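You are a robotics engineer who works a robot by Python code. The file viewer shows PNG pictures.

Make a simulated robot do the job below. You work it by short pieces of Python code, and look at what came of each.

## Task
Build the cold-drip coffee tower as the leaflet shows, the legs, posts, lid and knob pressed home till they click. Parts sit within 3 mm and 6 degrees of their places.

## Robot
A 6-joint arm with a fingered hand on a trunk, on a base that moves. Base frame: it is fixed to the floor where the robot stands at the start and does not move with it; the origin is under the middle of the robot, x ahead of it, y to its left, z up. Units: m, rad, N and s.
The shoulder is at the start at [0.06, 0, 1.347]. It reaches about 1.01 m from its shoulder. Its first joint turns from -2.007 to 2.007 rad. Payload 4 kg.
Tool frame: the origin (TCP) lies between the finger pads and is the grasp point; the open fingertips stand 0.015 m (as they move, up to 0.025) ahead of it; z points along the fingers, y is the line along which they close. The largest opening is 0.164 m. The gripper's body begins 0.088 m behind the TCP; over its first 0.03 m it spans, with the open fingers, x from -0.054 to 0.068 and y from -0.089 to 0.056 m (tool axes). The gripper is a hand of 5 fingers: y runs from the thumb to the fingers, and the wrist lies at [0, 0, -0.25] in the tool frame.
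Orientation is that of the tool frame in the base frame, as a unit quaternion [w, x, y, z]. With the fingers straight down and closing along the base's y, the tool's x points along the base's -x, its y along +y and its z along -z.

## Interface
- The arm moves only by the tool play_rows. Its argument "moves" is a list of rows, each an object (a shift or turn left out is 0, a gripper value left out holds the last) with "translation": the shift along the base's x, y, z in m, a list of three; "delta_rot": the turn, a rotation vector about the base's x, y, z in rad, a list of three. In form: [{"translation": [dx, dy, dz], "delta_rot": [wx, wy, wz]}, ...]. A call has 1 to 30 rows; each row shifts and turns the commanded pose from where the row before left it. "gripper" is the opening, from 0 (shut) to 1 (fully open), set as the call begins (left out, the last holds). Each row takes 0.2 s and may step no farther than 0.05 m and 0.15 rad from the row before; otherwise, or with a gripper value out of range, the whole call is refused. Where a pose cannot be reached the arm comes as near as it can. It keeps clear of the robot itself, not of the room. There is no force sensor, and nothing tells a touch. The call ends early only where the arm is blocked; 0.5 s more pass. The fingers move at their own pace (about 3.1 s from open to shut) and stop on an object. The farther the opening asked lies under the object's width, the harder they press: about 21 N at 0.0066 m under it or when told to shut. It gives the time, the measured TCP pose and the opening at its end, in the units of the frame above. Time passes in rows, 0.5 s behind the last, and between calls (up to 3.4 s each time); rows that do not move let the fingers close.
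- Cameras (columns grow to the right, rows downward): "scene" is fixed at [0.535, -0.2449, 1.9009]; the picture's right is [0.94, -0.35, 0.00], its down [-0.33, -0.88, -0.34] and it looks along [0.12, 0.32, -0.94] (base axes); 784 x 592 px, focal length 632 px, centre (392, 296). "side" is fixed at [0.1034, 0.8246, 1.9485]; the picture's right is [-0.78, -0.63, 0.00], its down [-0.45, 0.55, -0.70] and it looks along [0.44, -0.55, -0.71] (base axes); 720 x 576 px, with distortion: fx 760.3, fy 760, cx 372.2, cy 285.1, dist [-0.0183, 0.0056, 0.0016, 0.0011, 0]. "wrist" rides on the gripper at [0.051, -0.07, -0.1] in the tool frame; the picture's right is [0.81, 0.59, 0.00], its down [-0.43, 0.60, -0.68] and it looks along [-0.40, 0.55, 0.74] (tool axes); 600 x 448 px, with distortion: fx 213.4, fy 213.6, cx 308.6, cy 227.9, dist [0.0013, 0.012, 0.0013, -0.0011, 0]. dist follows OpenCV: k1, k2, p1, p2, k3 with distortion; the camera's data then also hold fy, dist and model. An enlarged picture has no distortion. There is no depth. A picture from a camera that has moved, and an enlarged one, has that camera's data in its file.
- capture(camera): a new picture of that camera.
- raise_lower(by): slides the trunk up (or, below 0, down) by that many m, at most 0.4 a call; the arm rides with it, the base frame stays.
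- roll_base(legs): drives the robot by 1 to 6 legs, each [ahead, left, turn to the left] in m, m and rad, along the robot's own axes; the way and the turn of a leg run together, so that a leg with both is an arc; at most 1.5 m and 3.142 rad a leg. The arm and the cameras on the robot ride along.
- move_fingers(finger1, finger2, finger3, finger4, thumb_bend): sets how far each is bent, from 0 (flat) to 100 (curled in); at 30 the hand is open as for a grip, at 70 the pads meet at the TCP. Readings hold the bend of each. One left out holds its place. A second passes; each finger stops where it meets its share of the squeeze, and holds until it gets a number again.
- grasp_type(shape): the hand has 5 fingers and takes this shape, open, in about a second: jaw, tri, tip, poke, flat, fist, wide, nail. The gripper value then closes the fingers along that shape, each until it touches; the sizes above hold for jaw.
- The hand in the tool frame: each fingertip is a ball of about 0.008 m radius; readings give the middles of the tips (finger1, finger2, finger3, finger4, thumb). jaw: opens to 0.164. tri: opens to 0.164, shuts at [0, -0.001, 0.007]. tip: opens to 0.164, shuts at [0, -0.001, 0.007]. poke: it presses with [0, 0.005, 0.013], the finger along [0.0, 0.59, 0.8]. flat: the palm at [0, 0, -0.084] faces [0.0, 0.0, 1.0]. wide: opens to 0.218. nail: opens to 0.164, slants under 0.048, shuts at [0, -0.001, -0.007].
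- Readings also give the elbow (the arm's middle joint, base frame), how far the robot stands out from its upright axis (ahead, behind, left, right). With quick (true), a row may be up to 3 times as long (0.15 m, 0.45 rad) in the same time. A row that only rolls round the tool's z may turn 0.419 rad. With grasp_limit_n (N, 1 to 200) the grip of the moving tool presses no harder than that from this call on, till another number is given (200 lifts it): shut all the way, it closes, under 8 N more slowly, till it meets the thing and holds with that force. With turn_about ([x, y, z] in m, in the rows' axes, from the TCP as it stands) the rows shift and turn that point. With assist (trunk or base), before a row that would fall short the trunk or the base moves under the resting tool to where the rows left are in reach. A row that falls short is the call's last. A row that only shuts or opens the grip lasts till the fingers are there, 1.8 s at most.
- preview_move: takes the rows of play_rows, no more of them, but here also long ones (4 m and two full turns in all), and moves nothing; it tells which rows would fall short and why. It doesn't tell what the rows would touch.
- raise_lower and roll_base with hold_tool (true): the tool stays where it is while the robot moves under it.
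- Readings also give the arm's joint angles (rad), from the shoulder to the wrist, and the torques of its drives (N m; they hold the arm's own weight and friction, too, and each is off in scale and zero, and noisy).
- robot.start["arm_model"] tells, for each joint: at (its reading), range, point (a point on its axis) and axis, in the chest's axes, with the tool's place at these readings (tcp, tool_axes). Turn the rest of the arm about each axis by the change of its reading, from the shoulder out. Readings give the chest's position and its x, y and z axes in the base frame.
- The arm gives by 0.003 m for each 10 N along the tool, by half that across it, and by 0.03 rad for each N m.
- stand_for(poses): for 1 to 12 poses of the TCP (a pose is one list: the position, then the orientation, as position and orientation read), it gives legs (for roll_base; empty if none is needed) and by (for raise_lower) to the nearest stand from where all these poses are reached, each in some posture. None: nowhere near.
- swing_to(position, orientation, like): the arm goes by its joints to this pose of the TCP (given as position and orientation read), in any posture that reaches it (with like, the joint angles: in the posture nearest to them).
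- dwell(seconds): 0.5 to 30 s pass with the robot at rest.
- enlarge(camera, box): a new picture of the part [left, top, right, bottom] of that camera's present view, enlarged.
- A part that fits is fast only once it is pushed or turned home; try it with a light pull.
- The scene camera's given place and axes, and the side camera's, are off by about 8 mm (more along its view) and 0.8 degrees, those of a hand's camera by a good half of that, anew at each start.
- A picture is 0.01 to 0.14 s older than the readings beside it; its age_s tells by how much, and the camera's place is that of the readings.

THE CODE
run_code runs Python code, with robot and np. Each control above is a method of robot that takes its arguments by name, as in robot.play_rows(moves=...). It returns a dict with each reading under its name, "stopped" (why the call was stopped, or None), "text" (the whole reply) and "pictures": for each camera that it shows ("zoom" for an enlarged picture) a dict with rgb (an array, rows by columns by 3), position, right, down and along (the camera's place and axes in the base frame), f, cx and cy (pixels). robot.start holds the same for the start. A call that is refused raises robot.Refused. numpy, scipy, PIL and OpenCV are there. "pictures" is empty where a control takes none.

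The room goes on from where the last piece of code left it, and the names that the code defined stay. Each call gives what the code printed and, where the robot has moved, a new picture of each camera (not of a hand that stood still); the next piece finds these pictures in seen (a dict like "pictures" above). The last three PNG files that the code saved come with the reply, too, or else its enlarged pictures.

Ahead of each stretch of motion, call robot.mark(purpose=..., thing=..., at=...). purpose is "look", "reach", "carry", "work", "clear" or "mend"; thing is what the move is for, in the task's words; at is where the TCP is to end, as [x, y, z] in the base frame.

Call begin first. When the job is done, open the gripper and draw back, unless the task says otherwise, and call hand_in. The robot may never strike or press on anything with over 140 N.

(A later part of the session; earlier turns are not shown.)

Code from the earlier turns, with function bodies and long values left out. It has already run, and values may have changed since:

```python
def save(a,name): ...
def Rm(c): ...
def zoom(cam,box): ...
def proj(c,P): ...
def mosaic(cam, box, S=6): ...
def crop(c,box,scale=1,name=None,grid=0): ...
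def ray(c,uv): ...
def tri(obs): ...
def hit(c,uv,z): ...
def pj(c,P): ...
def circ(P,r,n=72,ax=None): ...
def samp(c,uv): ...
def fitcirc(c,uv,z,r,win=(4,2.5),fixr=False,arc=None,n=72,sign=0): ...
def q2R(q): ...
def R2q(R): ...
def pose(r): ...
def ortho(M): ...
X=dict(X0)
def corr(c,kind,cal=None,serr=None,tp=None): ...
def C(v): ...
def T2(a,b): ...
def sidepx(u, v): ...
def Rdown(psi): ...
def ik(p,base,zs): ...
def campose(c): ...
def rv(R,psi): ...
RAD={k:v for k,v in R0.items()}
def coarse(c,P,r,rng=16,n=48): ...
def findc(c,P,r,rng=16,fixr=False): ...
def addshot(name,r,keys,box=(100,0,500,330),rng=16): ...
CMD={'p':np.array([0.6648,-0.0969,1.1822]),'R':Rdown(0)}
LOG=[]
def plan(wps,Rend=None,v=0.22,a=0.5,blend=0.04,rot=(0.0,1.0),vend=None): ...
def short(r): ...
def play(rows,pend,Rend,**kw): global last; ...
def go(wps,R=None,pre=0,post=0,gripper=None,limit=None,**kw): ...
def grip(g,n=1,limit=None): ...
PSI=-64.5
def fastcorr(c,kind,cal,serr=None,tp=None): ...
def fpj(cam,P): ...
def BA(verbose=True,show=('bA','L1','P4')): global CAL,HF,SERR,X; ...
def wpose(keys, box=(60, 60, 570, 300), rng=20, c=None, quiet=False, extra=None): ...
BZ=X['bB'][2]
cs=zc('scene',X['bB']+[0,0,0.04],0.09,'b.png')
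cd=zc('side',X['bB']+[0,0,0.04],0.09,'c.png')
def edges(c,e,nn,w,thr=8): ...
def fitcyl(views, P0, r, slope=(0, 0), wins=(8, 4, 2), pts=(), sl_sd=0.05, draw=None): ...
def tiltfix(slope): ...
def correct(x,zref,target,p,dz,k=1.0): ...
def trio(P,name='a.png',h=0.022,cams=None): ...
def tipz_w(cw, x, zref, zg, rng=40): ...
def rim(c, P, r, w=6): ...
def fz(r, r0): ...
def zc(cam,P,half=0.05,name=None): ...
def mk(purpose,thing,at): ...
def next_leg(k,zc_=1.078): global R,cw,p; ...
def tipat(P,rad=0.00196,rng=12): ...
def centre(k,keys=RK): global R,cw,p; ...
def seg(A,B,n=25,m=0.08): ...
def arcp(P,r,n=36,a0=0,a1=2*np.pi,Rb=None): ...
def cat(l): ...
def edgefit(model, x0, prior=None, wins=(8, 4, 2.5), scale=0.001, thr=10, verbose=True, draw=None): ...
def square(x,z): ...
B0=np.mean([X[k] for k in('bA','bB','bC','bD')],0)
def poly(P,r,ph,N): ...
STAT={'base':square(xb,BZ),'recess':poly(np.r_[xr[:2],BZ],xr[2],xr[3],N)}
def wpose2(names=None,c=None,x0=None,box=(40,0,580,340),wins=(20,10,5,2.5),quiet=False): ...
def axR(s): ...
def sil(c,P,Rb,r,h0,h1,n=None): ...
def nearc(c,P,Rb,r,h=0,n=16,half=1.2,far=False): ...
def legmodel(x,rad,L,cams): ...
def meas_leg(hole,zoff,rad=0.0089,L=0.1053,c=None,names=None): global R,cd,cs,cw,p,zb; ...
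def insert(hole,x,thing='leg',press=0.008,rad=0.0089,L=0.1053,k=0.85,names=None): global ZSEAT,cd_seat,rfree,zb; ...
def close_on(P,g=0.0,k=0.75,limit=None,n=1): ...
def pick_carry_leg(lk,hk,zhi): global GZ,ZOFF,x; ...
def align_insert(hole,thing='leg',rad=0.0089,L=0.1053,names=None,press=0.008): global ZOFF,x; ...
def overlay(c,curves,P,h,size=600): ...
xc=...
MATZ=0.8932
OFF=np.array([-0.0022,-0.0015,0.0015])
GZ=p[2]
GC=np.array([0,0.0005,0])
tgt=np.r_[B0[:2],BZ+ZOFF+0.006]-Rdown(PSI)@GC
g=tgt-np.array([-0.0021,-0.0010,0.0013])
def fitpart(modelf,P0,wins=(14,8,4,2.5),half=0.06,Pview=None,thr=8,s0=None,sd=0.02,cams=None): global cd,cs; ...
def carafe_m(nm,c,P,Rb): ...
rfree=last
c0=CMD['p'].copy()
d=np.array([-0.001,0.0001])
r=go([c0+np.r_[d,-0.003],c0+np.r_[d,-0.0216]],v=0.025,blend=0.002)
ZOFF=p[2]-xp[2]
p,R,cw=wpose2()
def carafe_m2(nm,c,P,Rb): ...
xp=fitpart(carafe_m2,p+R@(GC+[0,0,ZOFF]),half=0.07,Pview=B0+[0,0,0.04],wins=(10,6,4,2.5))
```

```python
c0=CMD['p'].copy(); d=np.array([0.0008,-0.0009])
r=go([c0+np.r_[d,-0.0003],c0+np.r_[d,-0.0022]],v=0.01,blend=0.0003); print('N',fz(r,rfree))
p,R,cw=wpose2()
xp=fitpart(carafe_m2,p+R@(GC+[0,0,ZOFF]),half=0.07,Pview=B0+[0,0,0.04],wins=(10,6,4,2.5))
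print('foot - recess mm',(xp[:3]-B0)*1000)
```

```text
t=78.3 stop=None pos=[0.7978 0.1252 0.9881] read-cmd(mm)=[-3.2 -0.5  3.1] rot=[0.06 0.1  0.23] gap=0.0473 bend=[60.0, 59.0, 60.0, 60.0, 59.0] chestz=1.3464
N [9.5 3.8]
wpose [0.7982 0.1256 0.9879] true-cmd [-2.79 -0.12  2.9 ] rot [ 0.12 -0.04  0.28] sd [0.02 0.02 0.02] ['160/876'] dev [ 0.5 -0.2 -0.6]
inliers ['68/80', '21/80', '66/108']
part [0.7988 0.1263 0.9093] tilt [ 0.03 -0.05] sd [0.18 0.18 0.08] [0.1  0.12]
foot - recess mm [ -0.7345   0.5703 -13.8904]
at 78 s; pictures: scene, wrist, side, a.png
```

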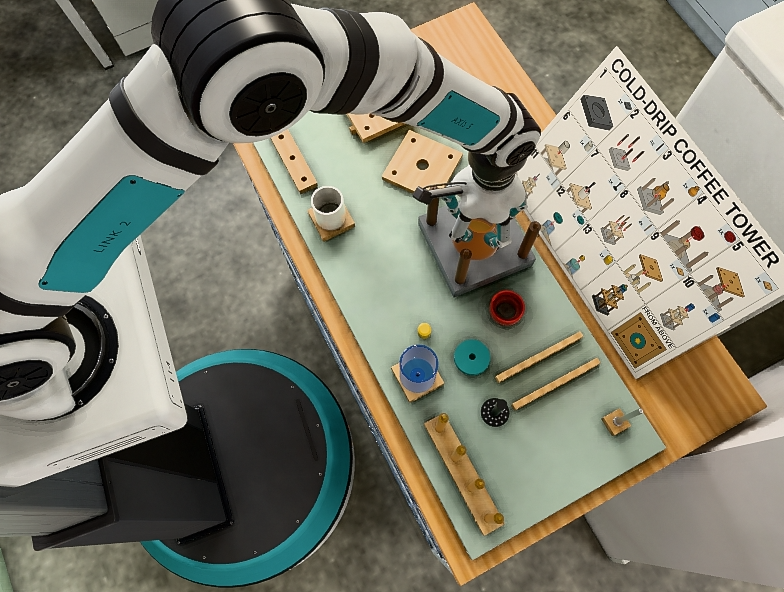

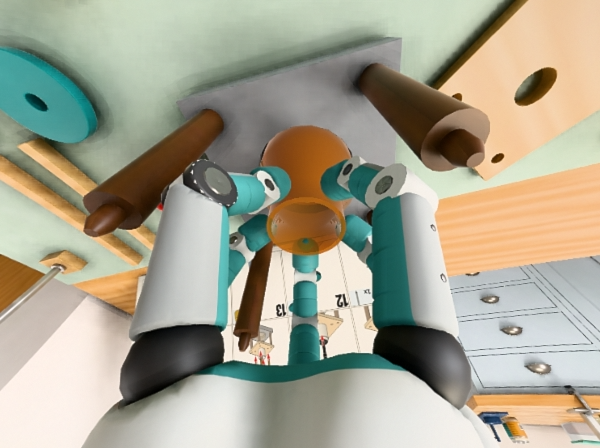

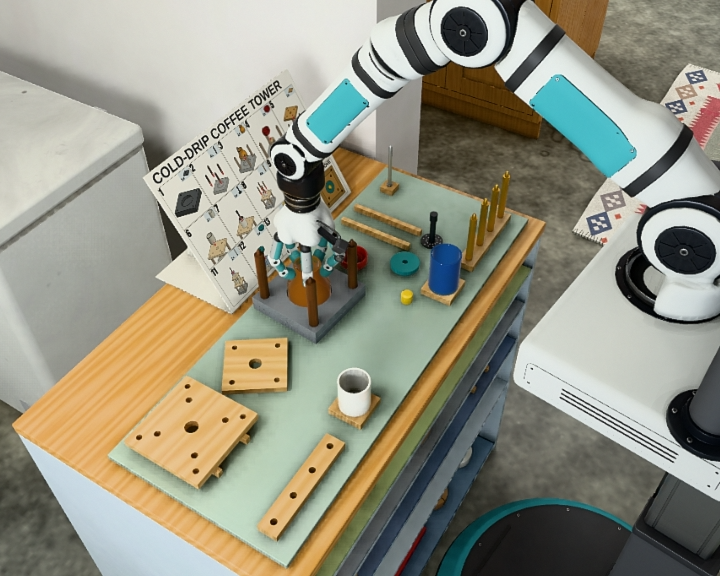

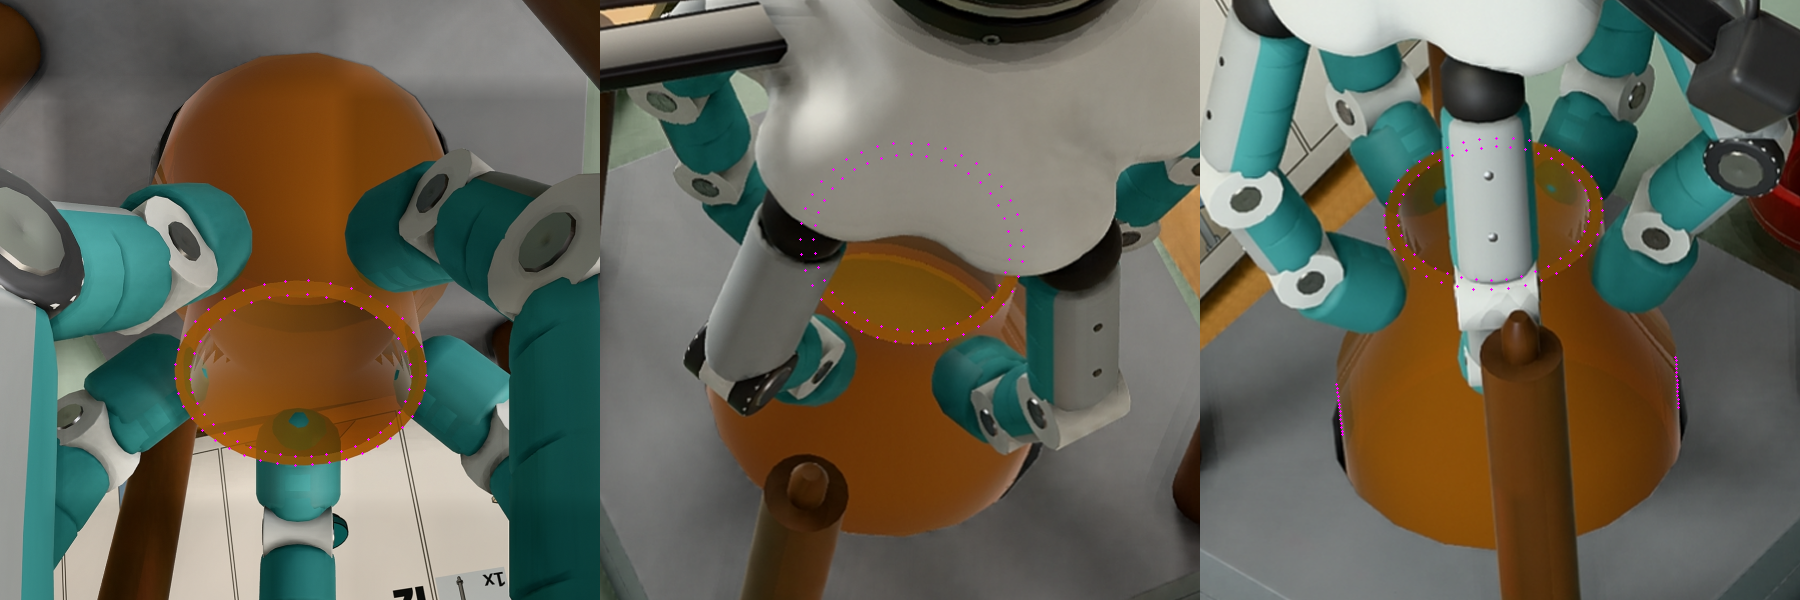

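```python
CAR=xp[:3].copy()
mk('clear','carafe',np.r_[CMD['p'][:2],1.08]); r=grip(0.35)
PS2=-69.3
tgt=np.r_[X['funrim'][:2]+[0,-0.001],0.9192]; g=tgt-np.array([-0.0022,-0.0008,0.0010]); c0=CMD['p'].copy()
mk('reach','funnel',tgt)
r=go([np.r_[c0[:2]+[0.0005,-0.0005],1.082],np.r_[g[:2],1.082],g+[0,0,0.022]],Rdown(PS2),v=0.16,a=0.3,blend=[0.03,0.035],rot=(0.25,0.6),post=1)
for k in('recess',): STAT.pop(k)
STAT['carrim']=cat([arcp(CAR+[0,0,0.0831],0.0249,40),arcp(CAR+[0,0,0.0831],0.0219,40)])
p,R,cw=wpose2(); print('funnel - tcp',(X['funrim']-p)*1000)
crop(cw,[700,400,2600,1900],0.5,'a.png');
```

```text
t=79.8 stop=None pos=[0.7989 0.1246 0.9843] read-cmd(mm)=[-2.1 -1.1 -0.7] rot=[0.   0.   0.23] gap=0.0575 bend=[56.0, 57.0, 56.0, 56.0, 56.0] chestz=1.3466
t=82.9 stop=None pos=[ 0.8003 -0.0049  0.9392] read-cmd(mm)=[-2.8  0.  -1. ] rot=[0.07 0.09 0.17] gap=0.0565 bend=[56.0, 56.0, 56.0, 56.0, 56.0] chestz=1.3463
wpose [ 0.7997 -0.0049  0.9392] true-cmd [-3.45  0.02 -0.98] rot [0.51 0.16 0.3 ] sd [0.04 0.07 0.07] ['73/876'] dev [ 0.2 -0.7 -0.6]
funnel - tcp [  1.2475   0.1808 -21.8549]
at 83 s; pictures: scene, wrist, side, a.png
```

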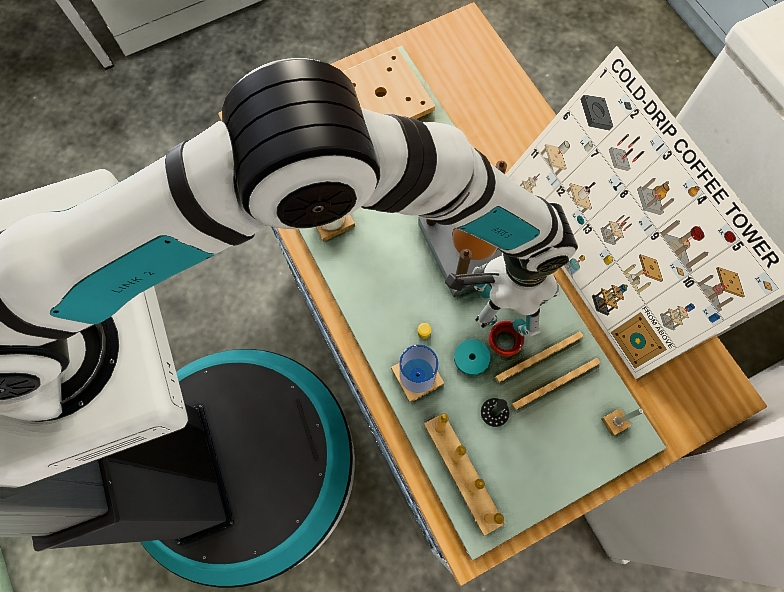

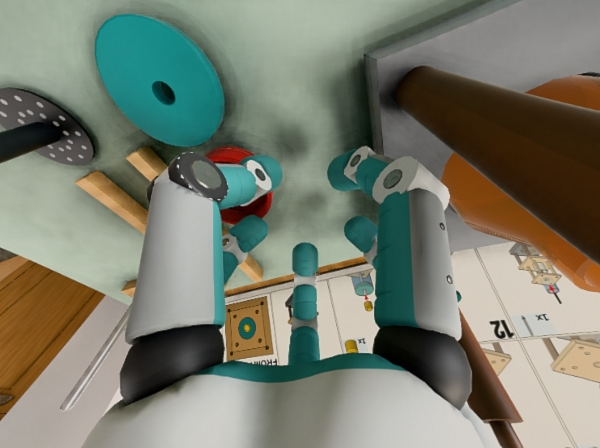

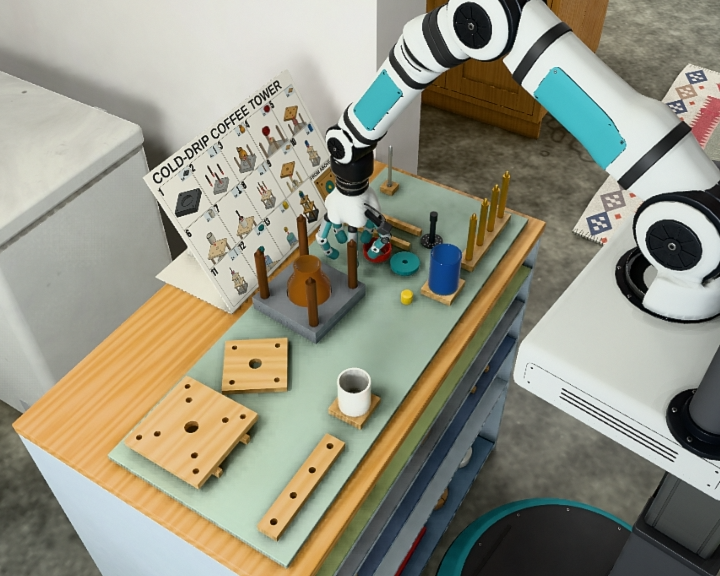

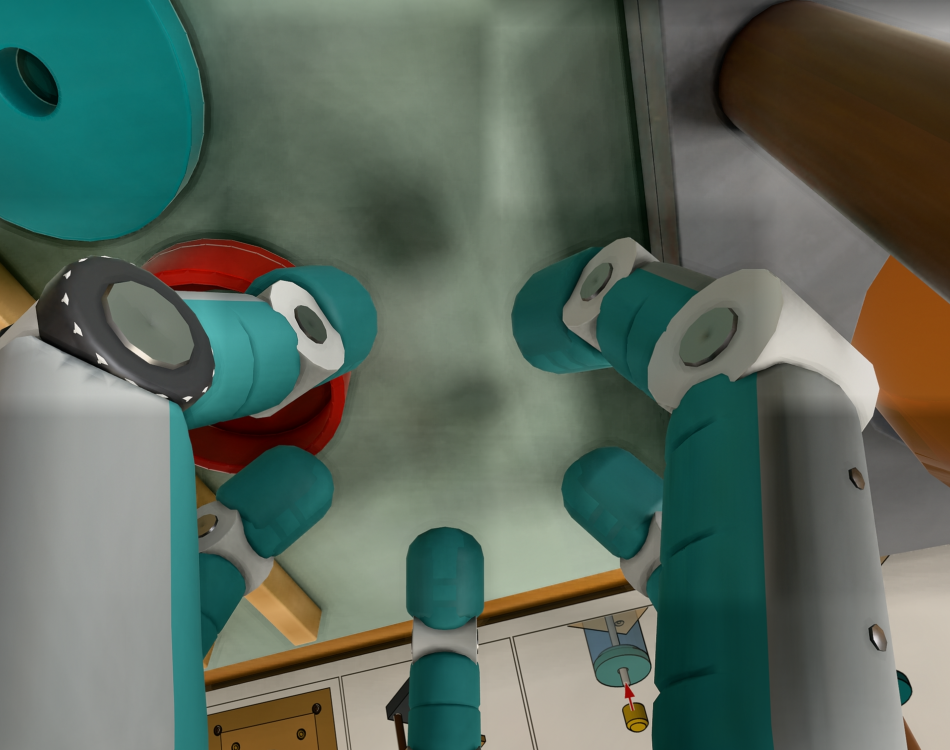

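```python
cs=zc('scene',np.array([0.78,-0.03,0.92]),0.13,'a.png'); cd=zc('side',np.array([0.78,0.02,0.93]),0.16,'b.png')
print(last['text'])
```

```text
time_s: 82.9
position: [0.8003, -0.0049, 0.9392]
orientation: [-0.001, 0.567, 0.823, 0.0]
finger_gap: 0.0565
shape: jaw
bend: [56.0, 56.0, 56.0, 56.0, 56.0]
fingertips: [[0.0344, -0.0121, 0.0071], [0.0217, 0.0297, 0.0067], [-0.0219, 0.0286, 0.0076], [-0.0347, -0.0113, 0.0071], [0.0002, -0.0364, 0.0069]]
joint angles: [0.073, 1.002, 0.0, 1.545, 0.007, 0.593, -0.443]
joint torques: [0.23, -34.1, 0.52, -6.71, -0.04, 0.01, 0.03]
elbow: [0.5383, 0.0111, 1.5037]
joints allow a turn about the tool's z of: [3.316, -2.443]
trunk travel left (down, up): [-0.875, 0.115]
robot x, y, heading: [0.1663, 0.0358, -0.001]
stands out: [0.713, 0.349, 0.308, 0.308]
chest position: [0.1649, 0.0356, 1.3463]
chest axes: [[1.0, 0.0001, -0.0022], [-0.0001, 1.0, -0.0007], [0.0022, 0.0007, 1.0]]
at 83 s; pictures: a.png, b.png
```

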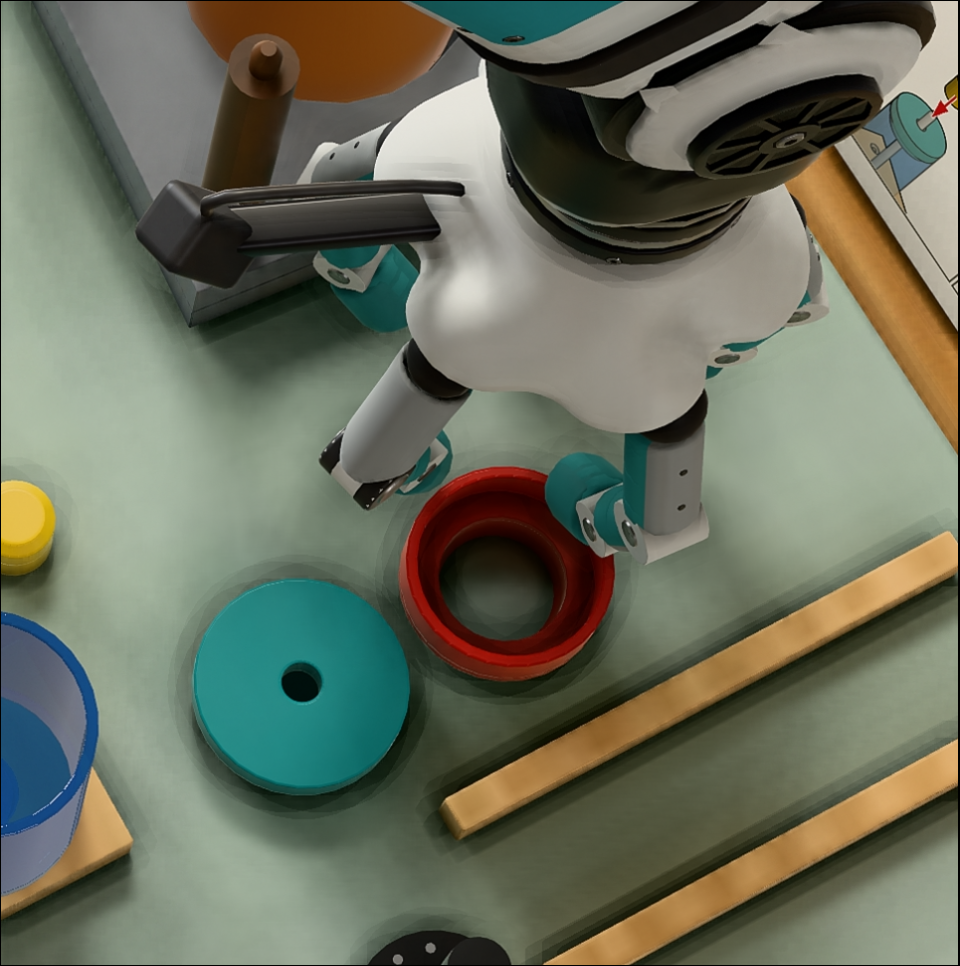

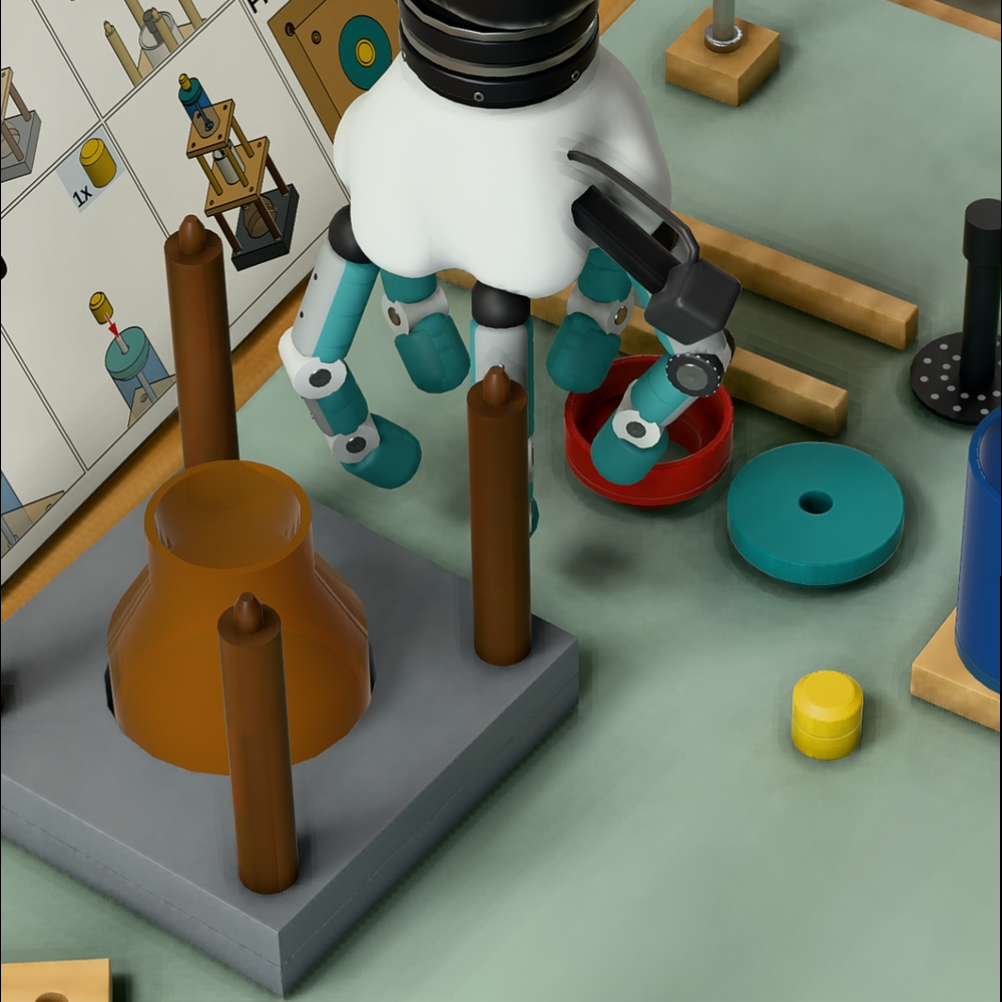

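```python
P0=hit(cs,(508,566),0.9174)
xf=edgefit(lambda x:[(c,)+cat([arcp(x[:3],0.0278,60),arcp(x[:3],0.0250,60)]) for c in(cs,cd)],P0,wins=(8,4,2.5,2));print('funnel',xf,'moved',(xf-X['funrim'])*1000)
xl=edgefit(lambda x:[(c,)+cat([arcp(x[:3],0.0288,60),arcp(x[:3],0.0054,30)]) for c in(cs,cd)],X['lidrim'],wins=(4,2.5,2));print('lid',xl,(xl-X['lidrim'])*1000)
xq=edgefit(lambda x:[(c,)+cat([arcp(np.r_[x[:2],CAR[2]+0.0831],0.0249,60),arcp(np.r_[x[:2],CAR[2]+0.0831],0.0219,60)]) for c in(cd,)],CAR[:2],wins=(4,2.5,2));print('carafe',xq,(xq-B0[:2])*1000)
for k in('LC','LD','LA'):
    f=findc(cd,X[k]-[0,0,0.011],0.0089,6); print(k,np.round(f['d'],1))
RZ=0.9052
ra=[hit(cs,u,RZ) for u in((443,803),(949,532),(460,833))];print(ra)
u=(ra[1]-ra[0])[:2];u/=np.linalg.norm(u);n=np.array([-u[1],u[0]]);print('rail dir',np.degrees(np.arctan2(u[1],u[0])),'dist',(xf[:2]-ra[0][:2])@n, 'along',(xf[:2]-ra[0][:2])@u)
d=X['lidrim'][:2]-xf[:2];print('lid dir',np.degrees(np.arctan2(d[1],d[0])),np.linalg.norm(d))
save(np.hstack([overlay(c,[arcp(xf,0.0278)[0]],xf,0.07) for c in(cs,cd)]),'a.png')
```

```text
inliers ['79/120', '54/120']
funnel [ 0.7789 -0.0525  0.9175] moved [-22.0357 -47.7893   0.1178]
inliers ['81/90', '77/90']
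lid [ 0.7159 -0.0608  0.9075] [-0.0342 -0.022   0.3118]
inliers ['81/120']
carafe [0.7991 0.126 ] [-0.4698  0.3047]
LC [-0.3  0.1]
LD [ 0.8 -0.4]
LA [ 0.2 -0.3]
[array([ 0.7389, -0.1042,  0.9052]), array([ 0.8976, -0.0831,  0.9052]), array([ 0.7399, -0.1132,  0.9052])]
rail dir 7.569693605884291 dist 0.045953302412204064 along 0.046433400154875654
lid dir -172.517181889295 0.0634663955157814
at 83 s; pictures: a.png
```

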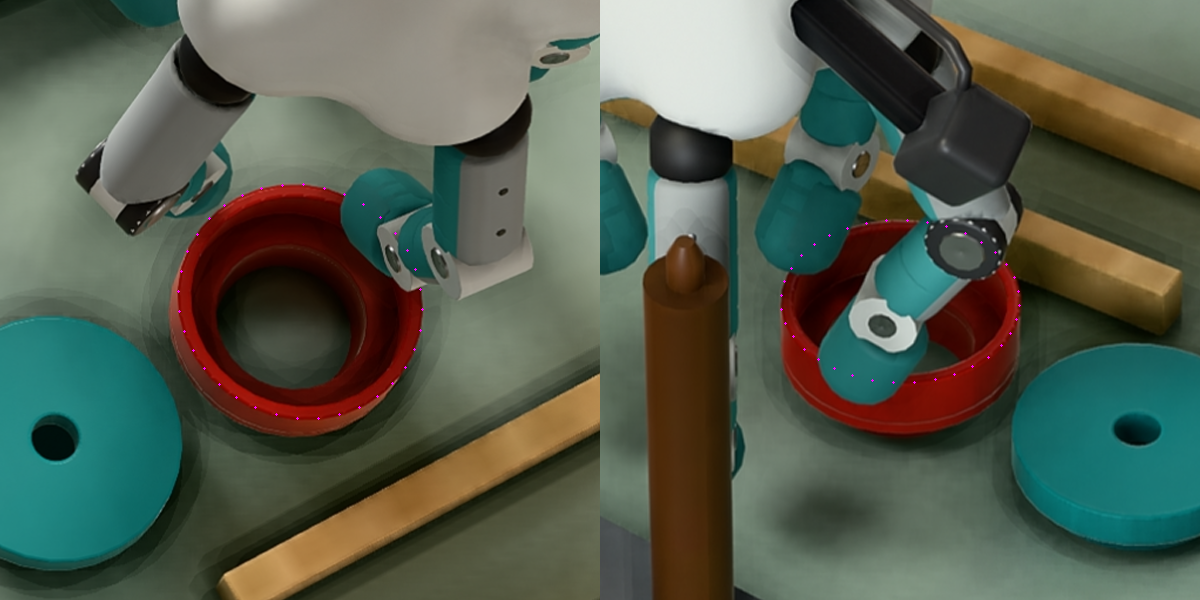

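```python
X['funrim']=xf.copy(); STAT.pop('funrim'); CAR[:2]=xq
STAT['carrim']=cat([arcp(CAR+[0,0,0.0831],0.0249,40),arcp(CAR+[0,0,0.0831],0.0219,40)])
STAT['rail']=cat([seg(ra[0],ra[1],30)])
PS2=-46.5
tgt=np.r_[xf[:2],0.9192]; g=tgt-np.array([-0.0022,-0.0004,0.0005]); c0=CMD['p'].copy()
mk('reach','funnel',tgt)
r=go([np.r_[(c0[:2]+g[:2])/2,0.953],np.r_[g[:2],0.951],np.r_[g[:2],0.9405]],Rdown(PS2),v=0.08,a=0.25,blend=[0.02,0.008],rot=(0.1,0.8),gripper=0.39,post=1)
p,R,cw=wpose2([k for k in STAT if k!='rail'])
def funnel_m(nm,c,P,Rb): return [arcp(P,0.0278,60,Rb=Rb),arcp(P,0.0250,60,Rb=Rb)]
xp=fitpart(funnel_m,xf,half=0.06,wins=(8,4,2.5))
print('funnel - tcp',(xp[:3]-p)*1000)
```

```text
t=84.5 stop=None pos=[ 0.7786 -0.0529  0.9401] read-cmd(mm)=[-2.5 -0.8 -0.4] rot=[ 0.2   0.17 -0.02] gap=0.0629 bend=[54.0, 54.0, 54.0, 54.0, 55.0] chestz=1.3463
wpose [ 0.7789 -0.0529  0.941 ] true-cmd [-2.21 -0.73  0.49] rot [0.56 0.22 0.17] sd [0.06 0.03 0.12] ['91/828'] dev [-0.1  0.1 -0.1]
inliers ['73/120', '31/120', '44/120']
part [ 0.7787 -0.0526  0.9174] tilt [ 0.78 -0.34] sd [0.07 0.04 0.11] [0.14 0.18]
funnel - tcp [ -0.1465   0.2973 -23.6104]
at 85 s; pictures: scene, wrist, side, a.png
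```

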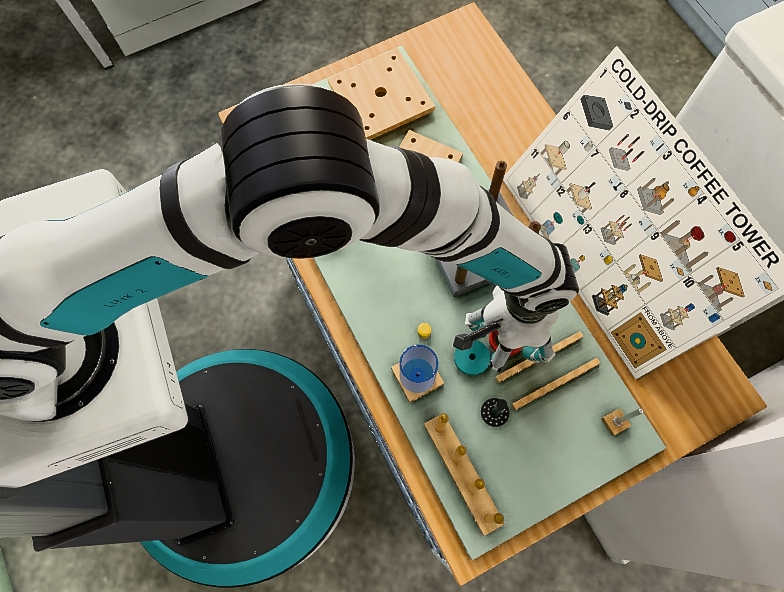

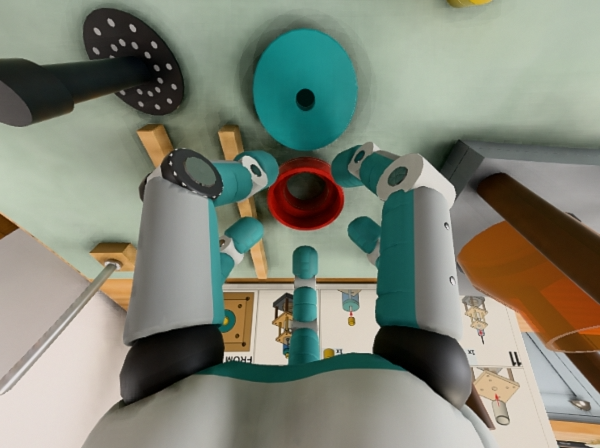

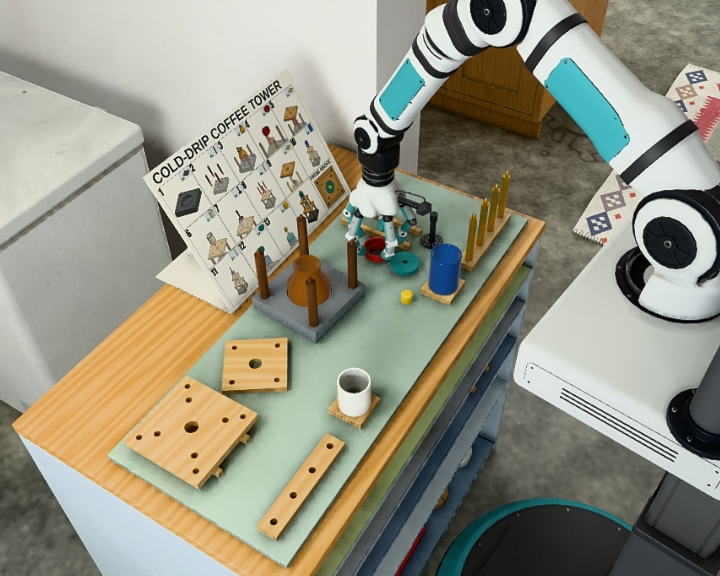

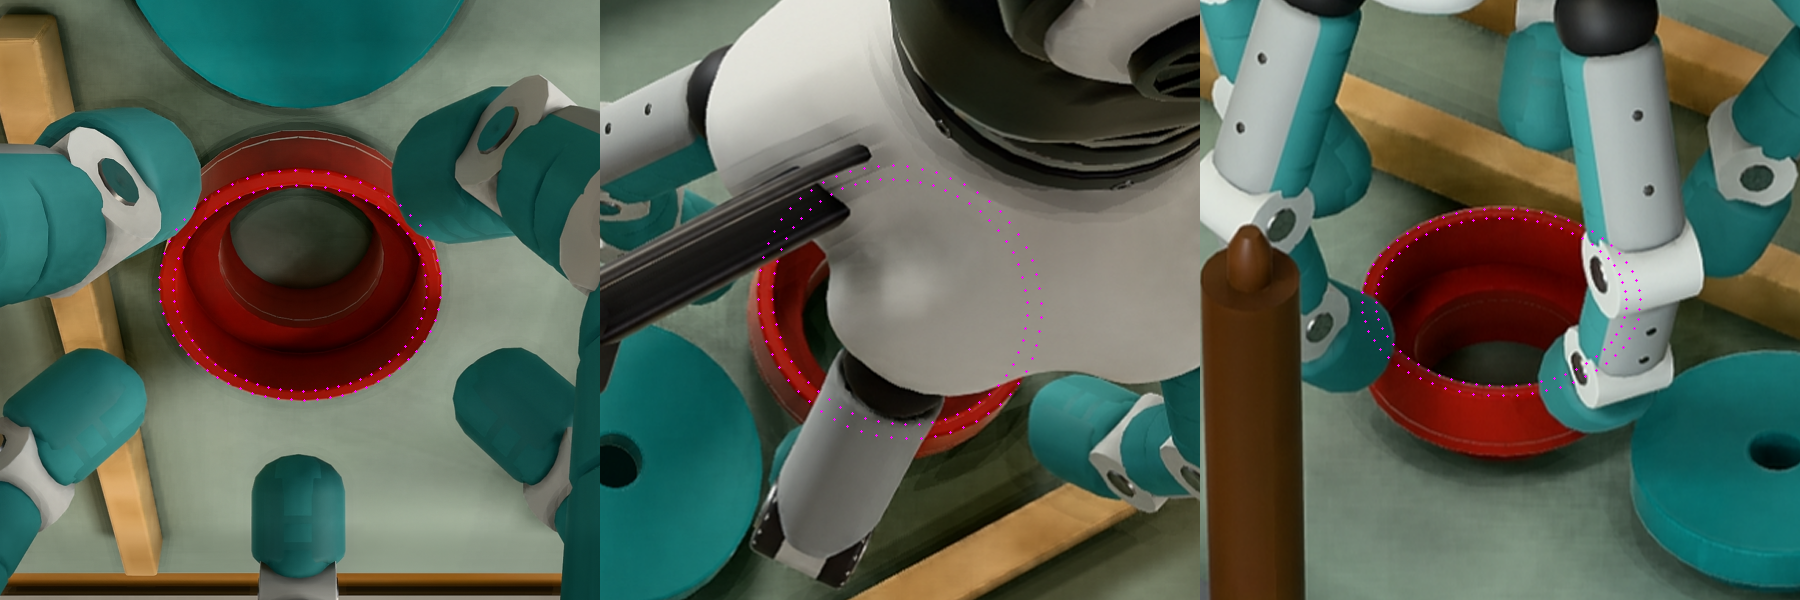

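```python
r=go([CMD['p']+[-0.0001,0.0002,-0.0225]],v=0.06,a=0.25)
print('N',fz(r,LOG[-2][2]))
GZ=p[2]-0.0225
r=grip(0.0,limit=10); print(r['fingertips']); assert 0.04<r['finger_gap']<0.06
ZOFF=GZ-0.9175    # TCP over the funnel's rim
CRZ=CAR[2]+0.0831
tgt=np.r_[CAR[:2],CRZ+0.0243+ZOFF+0.005]-Rdown(PS2)@GC; g=tgt-np.array([-0.0022,-0.0006,0.0007]); c0=CMD['p'].copy()
mk('carry','funnel',tgt)
r=go([np.r_[c0[:2],1.085],np.r_[g[:2],1.085],g],v=0.18,a=0.35,blend=[0.04,0.03],post=1)
p,R,cw=wpose2([k for k in STAT if k not in('rail','carrim')])
def funnel_m(nm,c,P,Rb): return [arcp(P,0.0278,60,Rb=Rb),arcp(P,0.0250,60,Rb=Rb),nearc(c,P,Rb,0.0278,-0.016,n=24)]
xp=fitpart(funnel_m,p+R@(GC+[0,0,ZOFF]),half=0.06,wins=(10,6,4,2.5))
print('funnel rim - carafe rim',(xp[:3]-np.r_[CAR[:2],CRZ])*1000)
```

```text
t=85.7 stop=None pos=[ 0.779  -0.0521  0.9186] read-cmd(mm)=[-2.  -0.2  0.6] rot=[ 0.2   0.17 -0.02] gap=0.0629 bend=[54.0, 54.0, 54.0, 54.0, 55.0] chestz=1.3463
N [0.9 0.1]
t=86.9 stop=None pos=[ 0.7787 -0.0523  0.9184] read-cmd(mm)=[-2.3 -0.4  0.4] rot=[ 0.2   0.17 -0.02] gap=0.05 bend=[58.0, 59.0, 58.0, 58.0, 58.0] chestz=1.3463
[[0.0302, -0.0104, 0.0057], [0.0181, 0.0251, 0.0061], [-0.0194, 0.0262, 0.0059], [-0.031, -0.0112, 0.006], [0.0003, -0.0333, 0.0059]]
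t=90.4 stop=None pos=[0.7987 0.1251 1.0219] read-cmd(mm)=[-2.2 -1.2 -0.1] rot=[ 0.2   0.17 -0.02] gap=0.05 bend=[58.0, 59.0, 58.0, 58.0, 58.0] chestz=1.3461
wpose [0.7986 0.125  1.0226] true-cmd [-2.28 -1.27  0.69] rot [0.29 0.11 0.02] sd [0.02 0.02 0.03] ['206/748'] dev [-0.4 -0.   0.2]
inliers ['80/144', '55/144', '68/144']
part [0.7988 0.1242 1.0221] tilt [-0.2  -0.17] sd [0.06 0.03 0.08] [0.11 0.13]
funnel rim - carafe rim [-0.3016 -1.7789 29.7736]
at 90 s; pictures: scene, wrist, side, a.png
```

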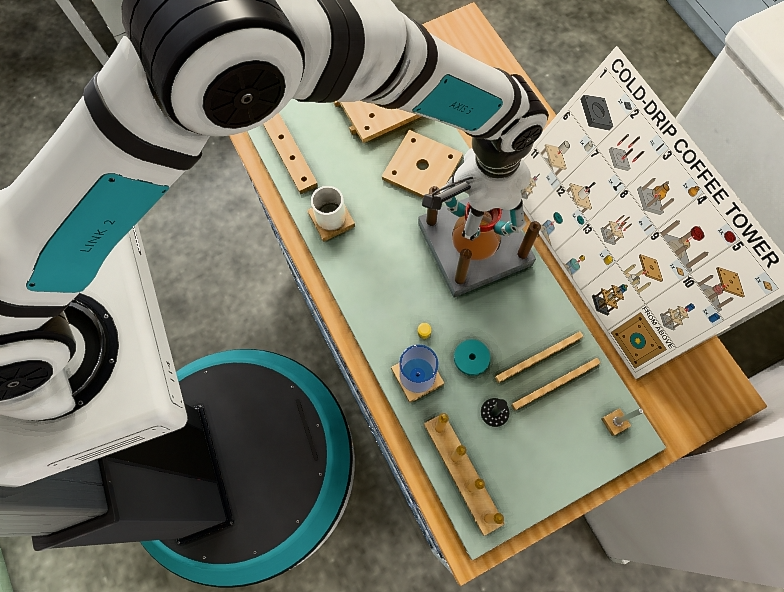

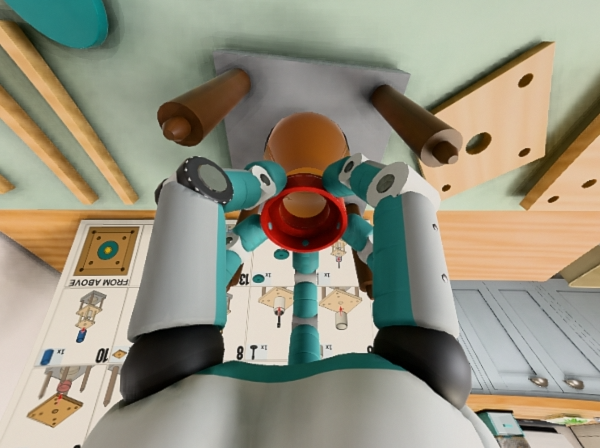

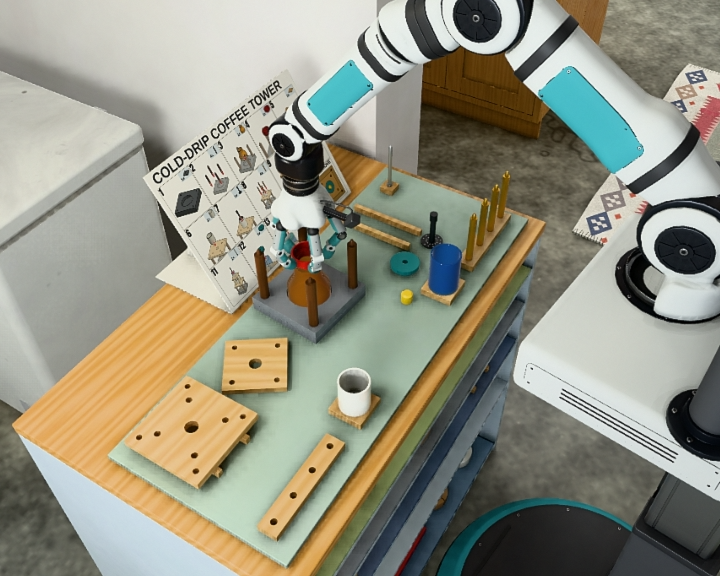

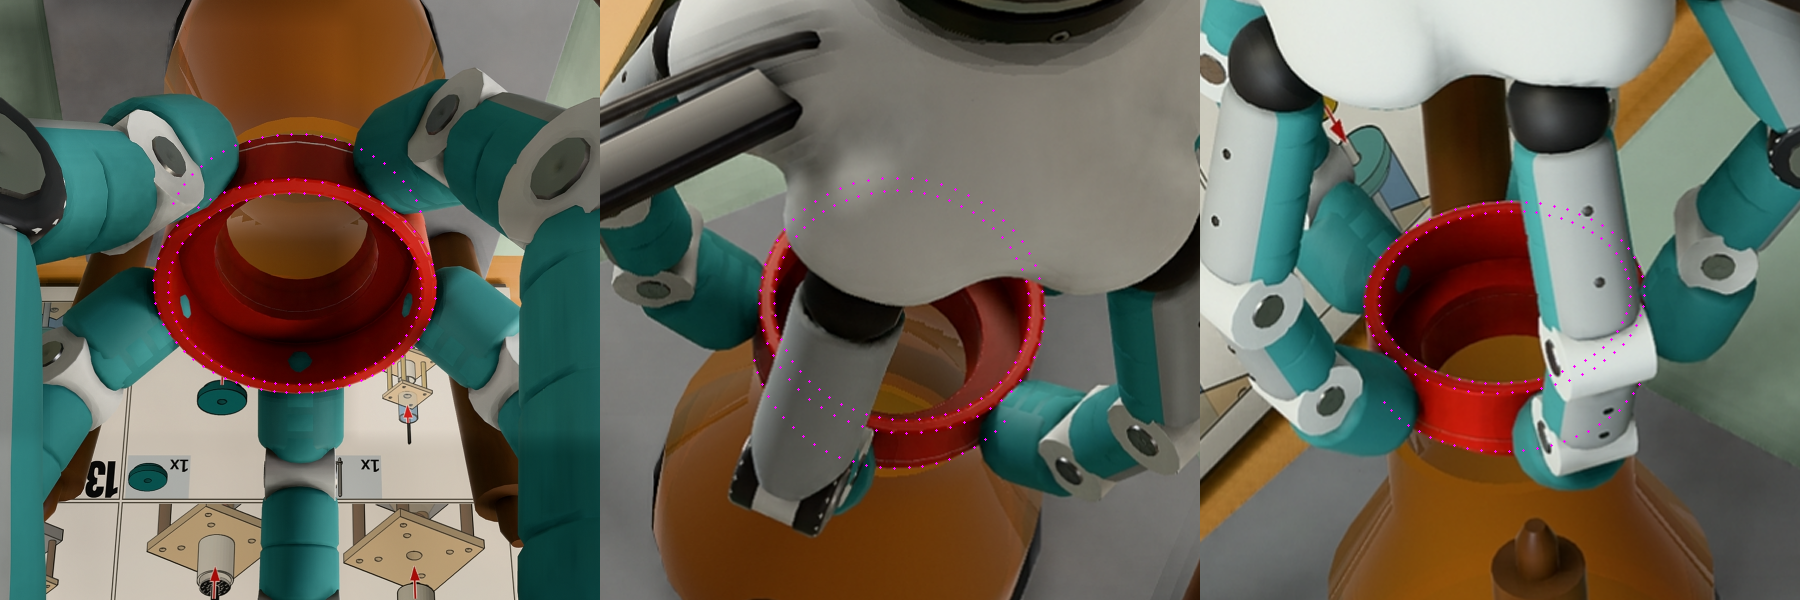

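```python
ZOFF=p[2]-xp[2]; NM=[k for k in STAT if k not in('rail','carrim')]
r=go([CMD['p']+[0.0003,0.0014,-0.004]],v=0.02,post=1)
p,R,cw=wpose2(NM); xp=fitpart(funnel_m,p+R@(GC+[0,0,ZOFF]),half=0.06,wins=(10,6,4,2.5))
e=xp[:3]-np.r_[CAR[:2],CRZ]; print('funnel rim - carafe rim',e*1000)
if np.linalg.norm(e[:2])<0.0012:
    rfree=last; c0=CMD['p'].copy(); d=-e[:2]*0.8
    r=go([c0+np.r_[d,-0.0007],c0+np.r_[d,-(e[2]-0.016)-0.0003]],v=0.015,blend=0.0005); print('N',fz(r,rfree))
    p,R,cw=wpose2(NM); xp=fitpart(funnel_m,p+R@(GC+[0,0,ZOFF]),half=0.06,wins=(10,6,4,2.5))
    e=xp[:3]-np.r_[CAR[:2],CRZ]; print('funnel rim - carafe rim',e*1000)
```

```text
t=91.5 stop=None pos=[0.7983 0.1257 1.0189] read-cmd(mm)=[-2.9 -2.   0.9] rot=[ 0.2   0.17 -0.02] gap=0.051 bend=[58.0, 59.0, 58.0, 58.0, 57.0] chestz=1.3461
wpose [0.7987 0.1259 1.0193] true-cmd [-2.52 -1.74  1.32] rot [0.27 0.12 0.04] sd [0.02 0.02 0.03] ['196/748'] dev [ 0.4  0.1 -0.3]
inliers ['78/144', '49/144', '72/144']
part [0.7989 0.1252 1.0188] tilt [0.12 0.  ] sd [0.05 0.03 0.07] [0.11 0.13]
funnel rim - carafe rim [-0.1376 -0.8132 26.4615]
t=92.6 stop=None pos=[0.7994 0.1282 1.0089] read-cmd(mm)=[-1.9 -0.1  1.7] rot=[ 0.2   0.17 -0.02] gap=0.051 bend=[58.0, 59.0, 58.0, 58.0, 57.0] chestz=1.3461
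N [-0.3  0.6]
wpose [0.7992 0.1287 1.0088] true-cmd [-2.09  0.35  1.64] rot [0.28 0.1  0.04] sd [0.02 0.02 0.03] ['180/748'] dev [-0.  -0.2 -0.1]
inliers ['74/144', '49/144', '30/144']
part [0.7995 0.1279 1.0084] tilt [ 0.25 -0.09] sd [0.06 0.03 0.08] [0.13 0.15]
funnel rim - carafe rim [ 0.4153  1.9049 16.0806]
at 93 s; pictures: scene, wrist, side, a.png
```

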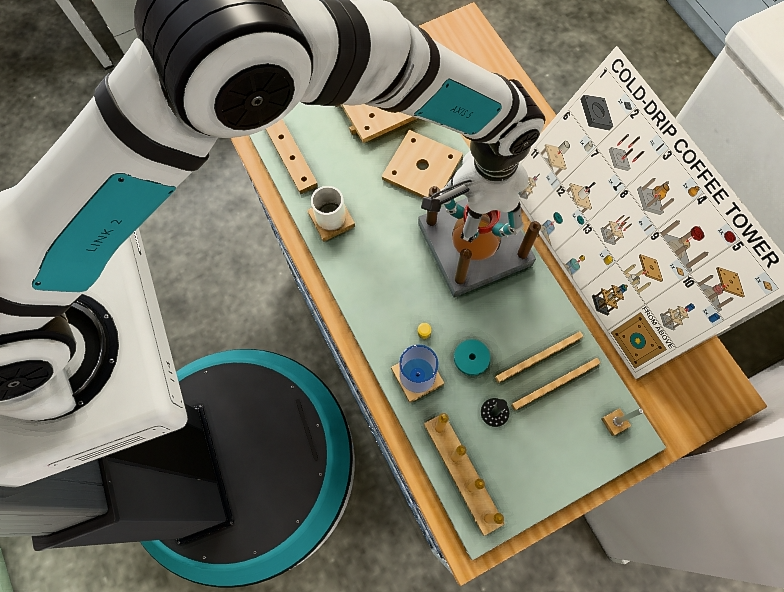

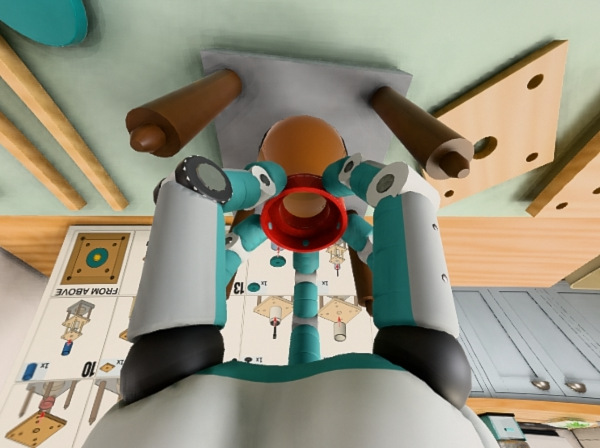

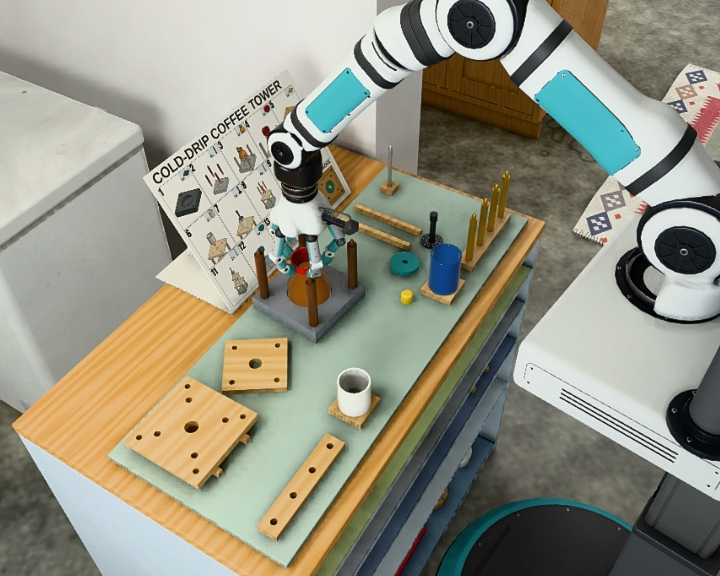

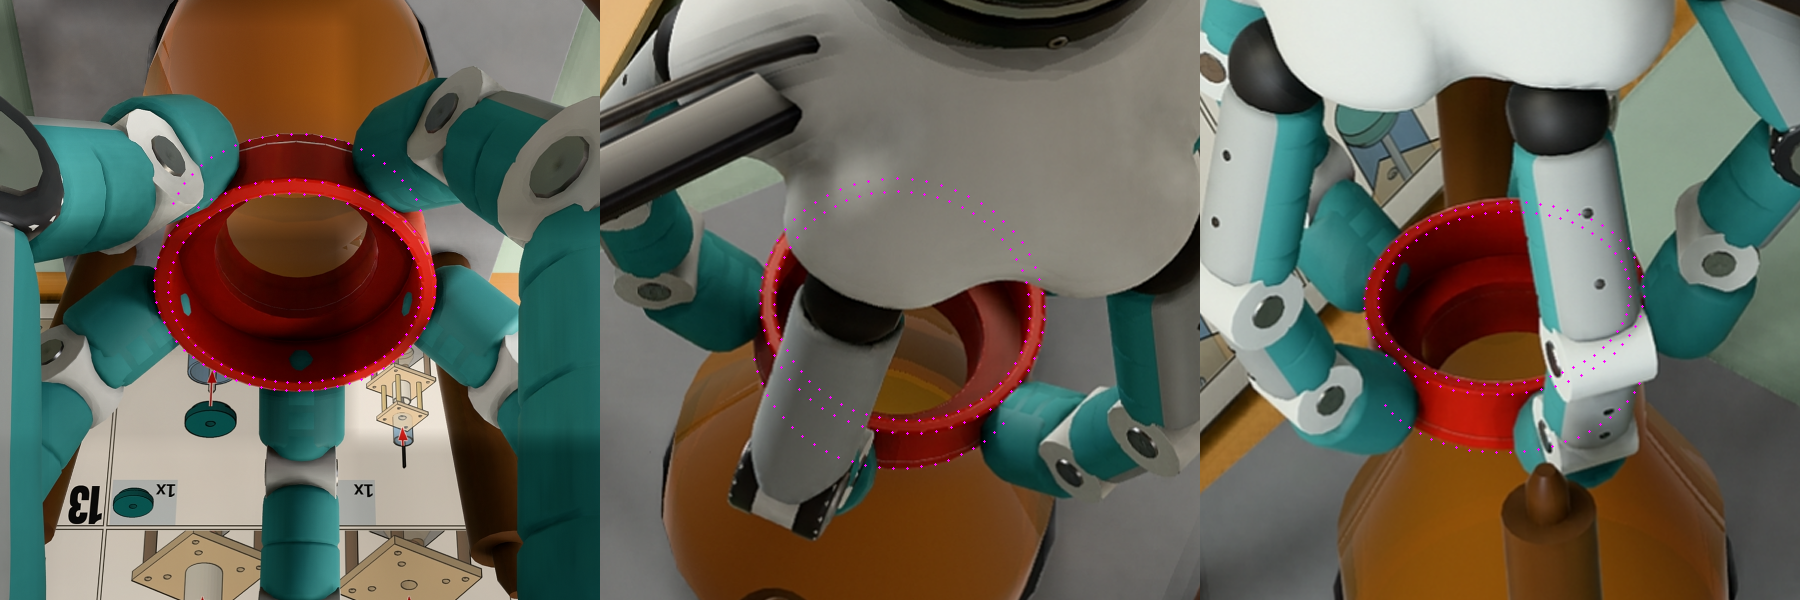

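```python
c0=CMD['p'].copy()
r=go([c0+[-0.0002,-0.0013,0],c0+[-0.0002,-0.0014,-0.0004]],v=0.004,a=0.02,blend=0.0002); print('N',fz(r,rfree))
p,R,cw=wpose2(NM); xp=fitpart(funnel_m,p+R@(GC+[0,0,ZOFF]),half=0.06,wins=(10,6,4,2.5))
e=xp[:3]-np.r_[B0[:2],CRZ]; print('funnel rim - tower axis',e*1000)
```

```text
t=93.7 stop=None pos=[0.7997 0.1249 1.0088] read-cmd(mm)=[-1.4 -2.   2. ] rot=[ 0.2   0.17 -0.02] gap=0.0512 bend=[58.0, 59.0, 58.0, 58.0, 57.0] chestz=1.3461
N [1.5 4.3]
wpose [0.7994 0.1263 1.0087] true-cmd [-1.73 -0.65  1.88] rot [0.3  0.08 0.03] sd [0.02 0.02 0.03] ['174/748'] dev [0.2 0.4 0. ]
inliers ['79/144', '50/144', '71/144']
part [0.7997 0.1257 1.0083] tilt [ 0.18 -0.04] sd [0.05 0.03 0.07] [0.1  0.13]
funnel rim - tower axis [ 0.1702 -0.0152 15.9685]
at 94 s; pictures: scene, wrist, side, a.png
```

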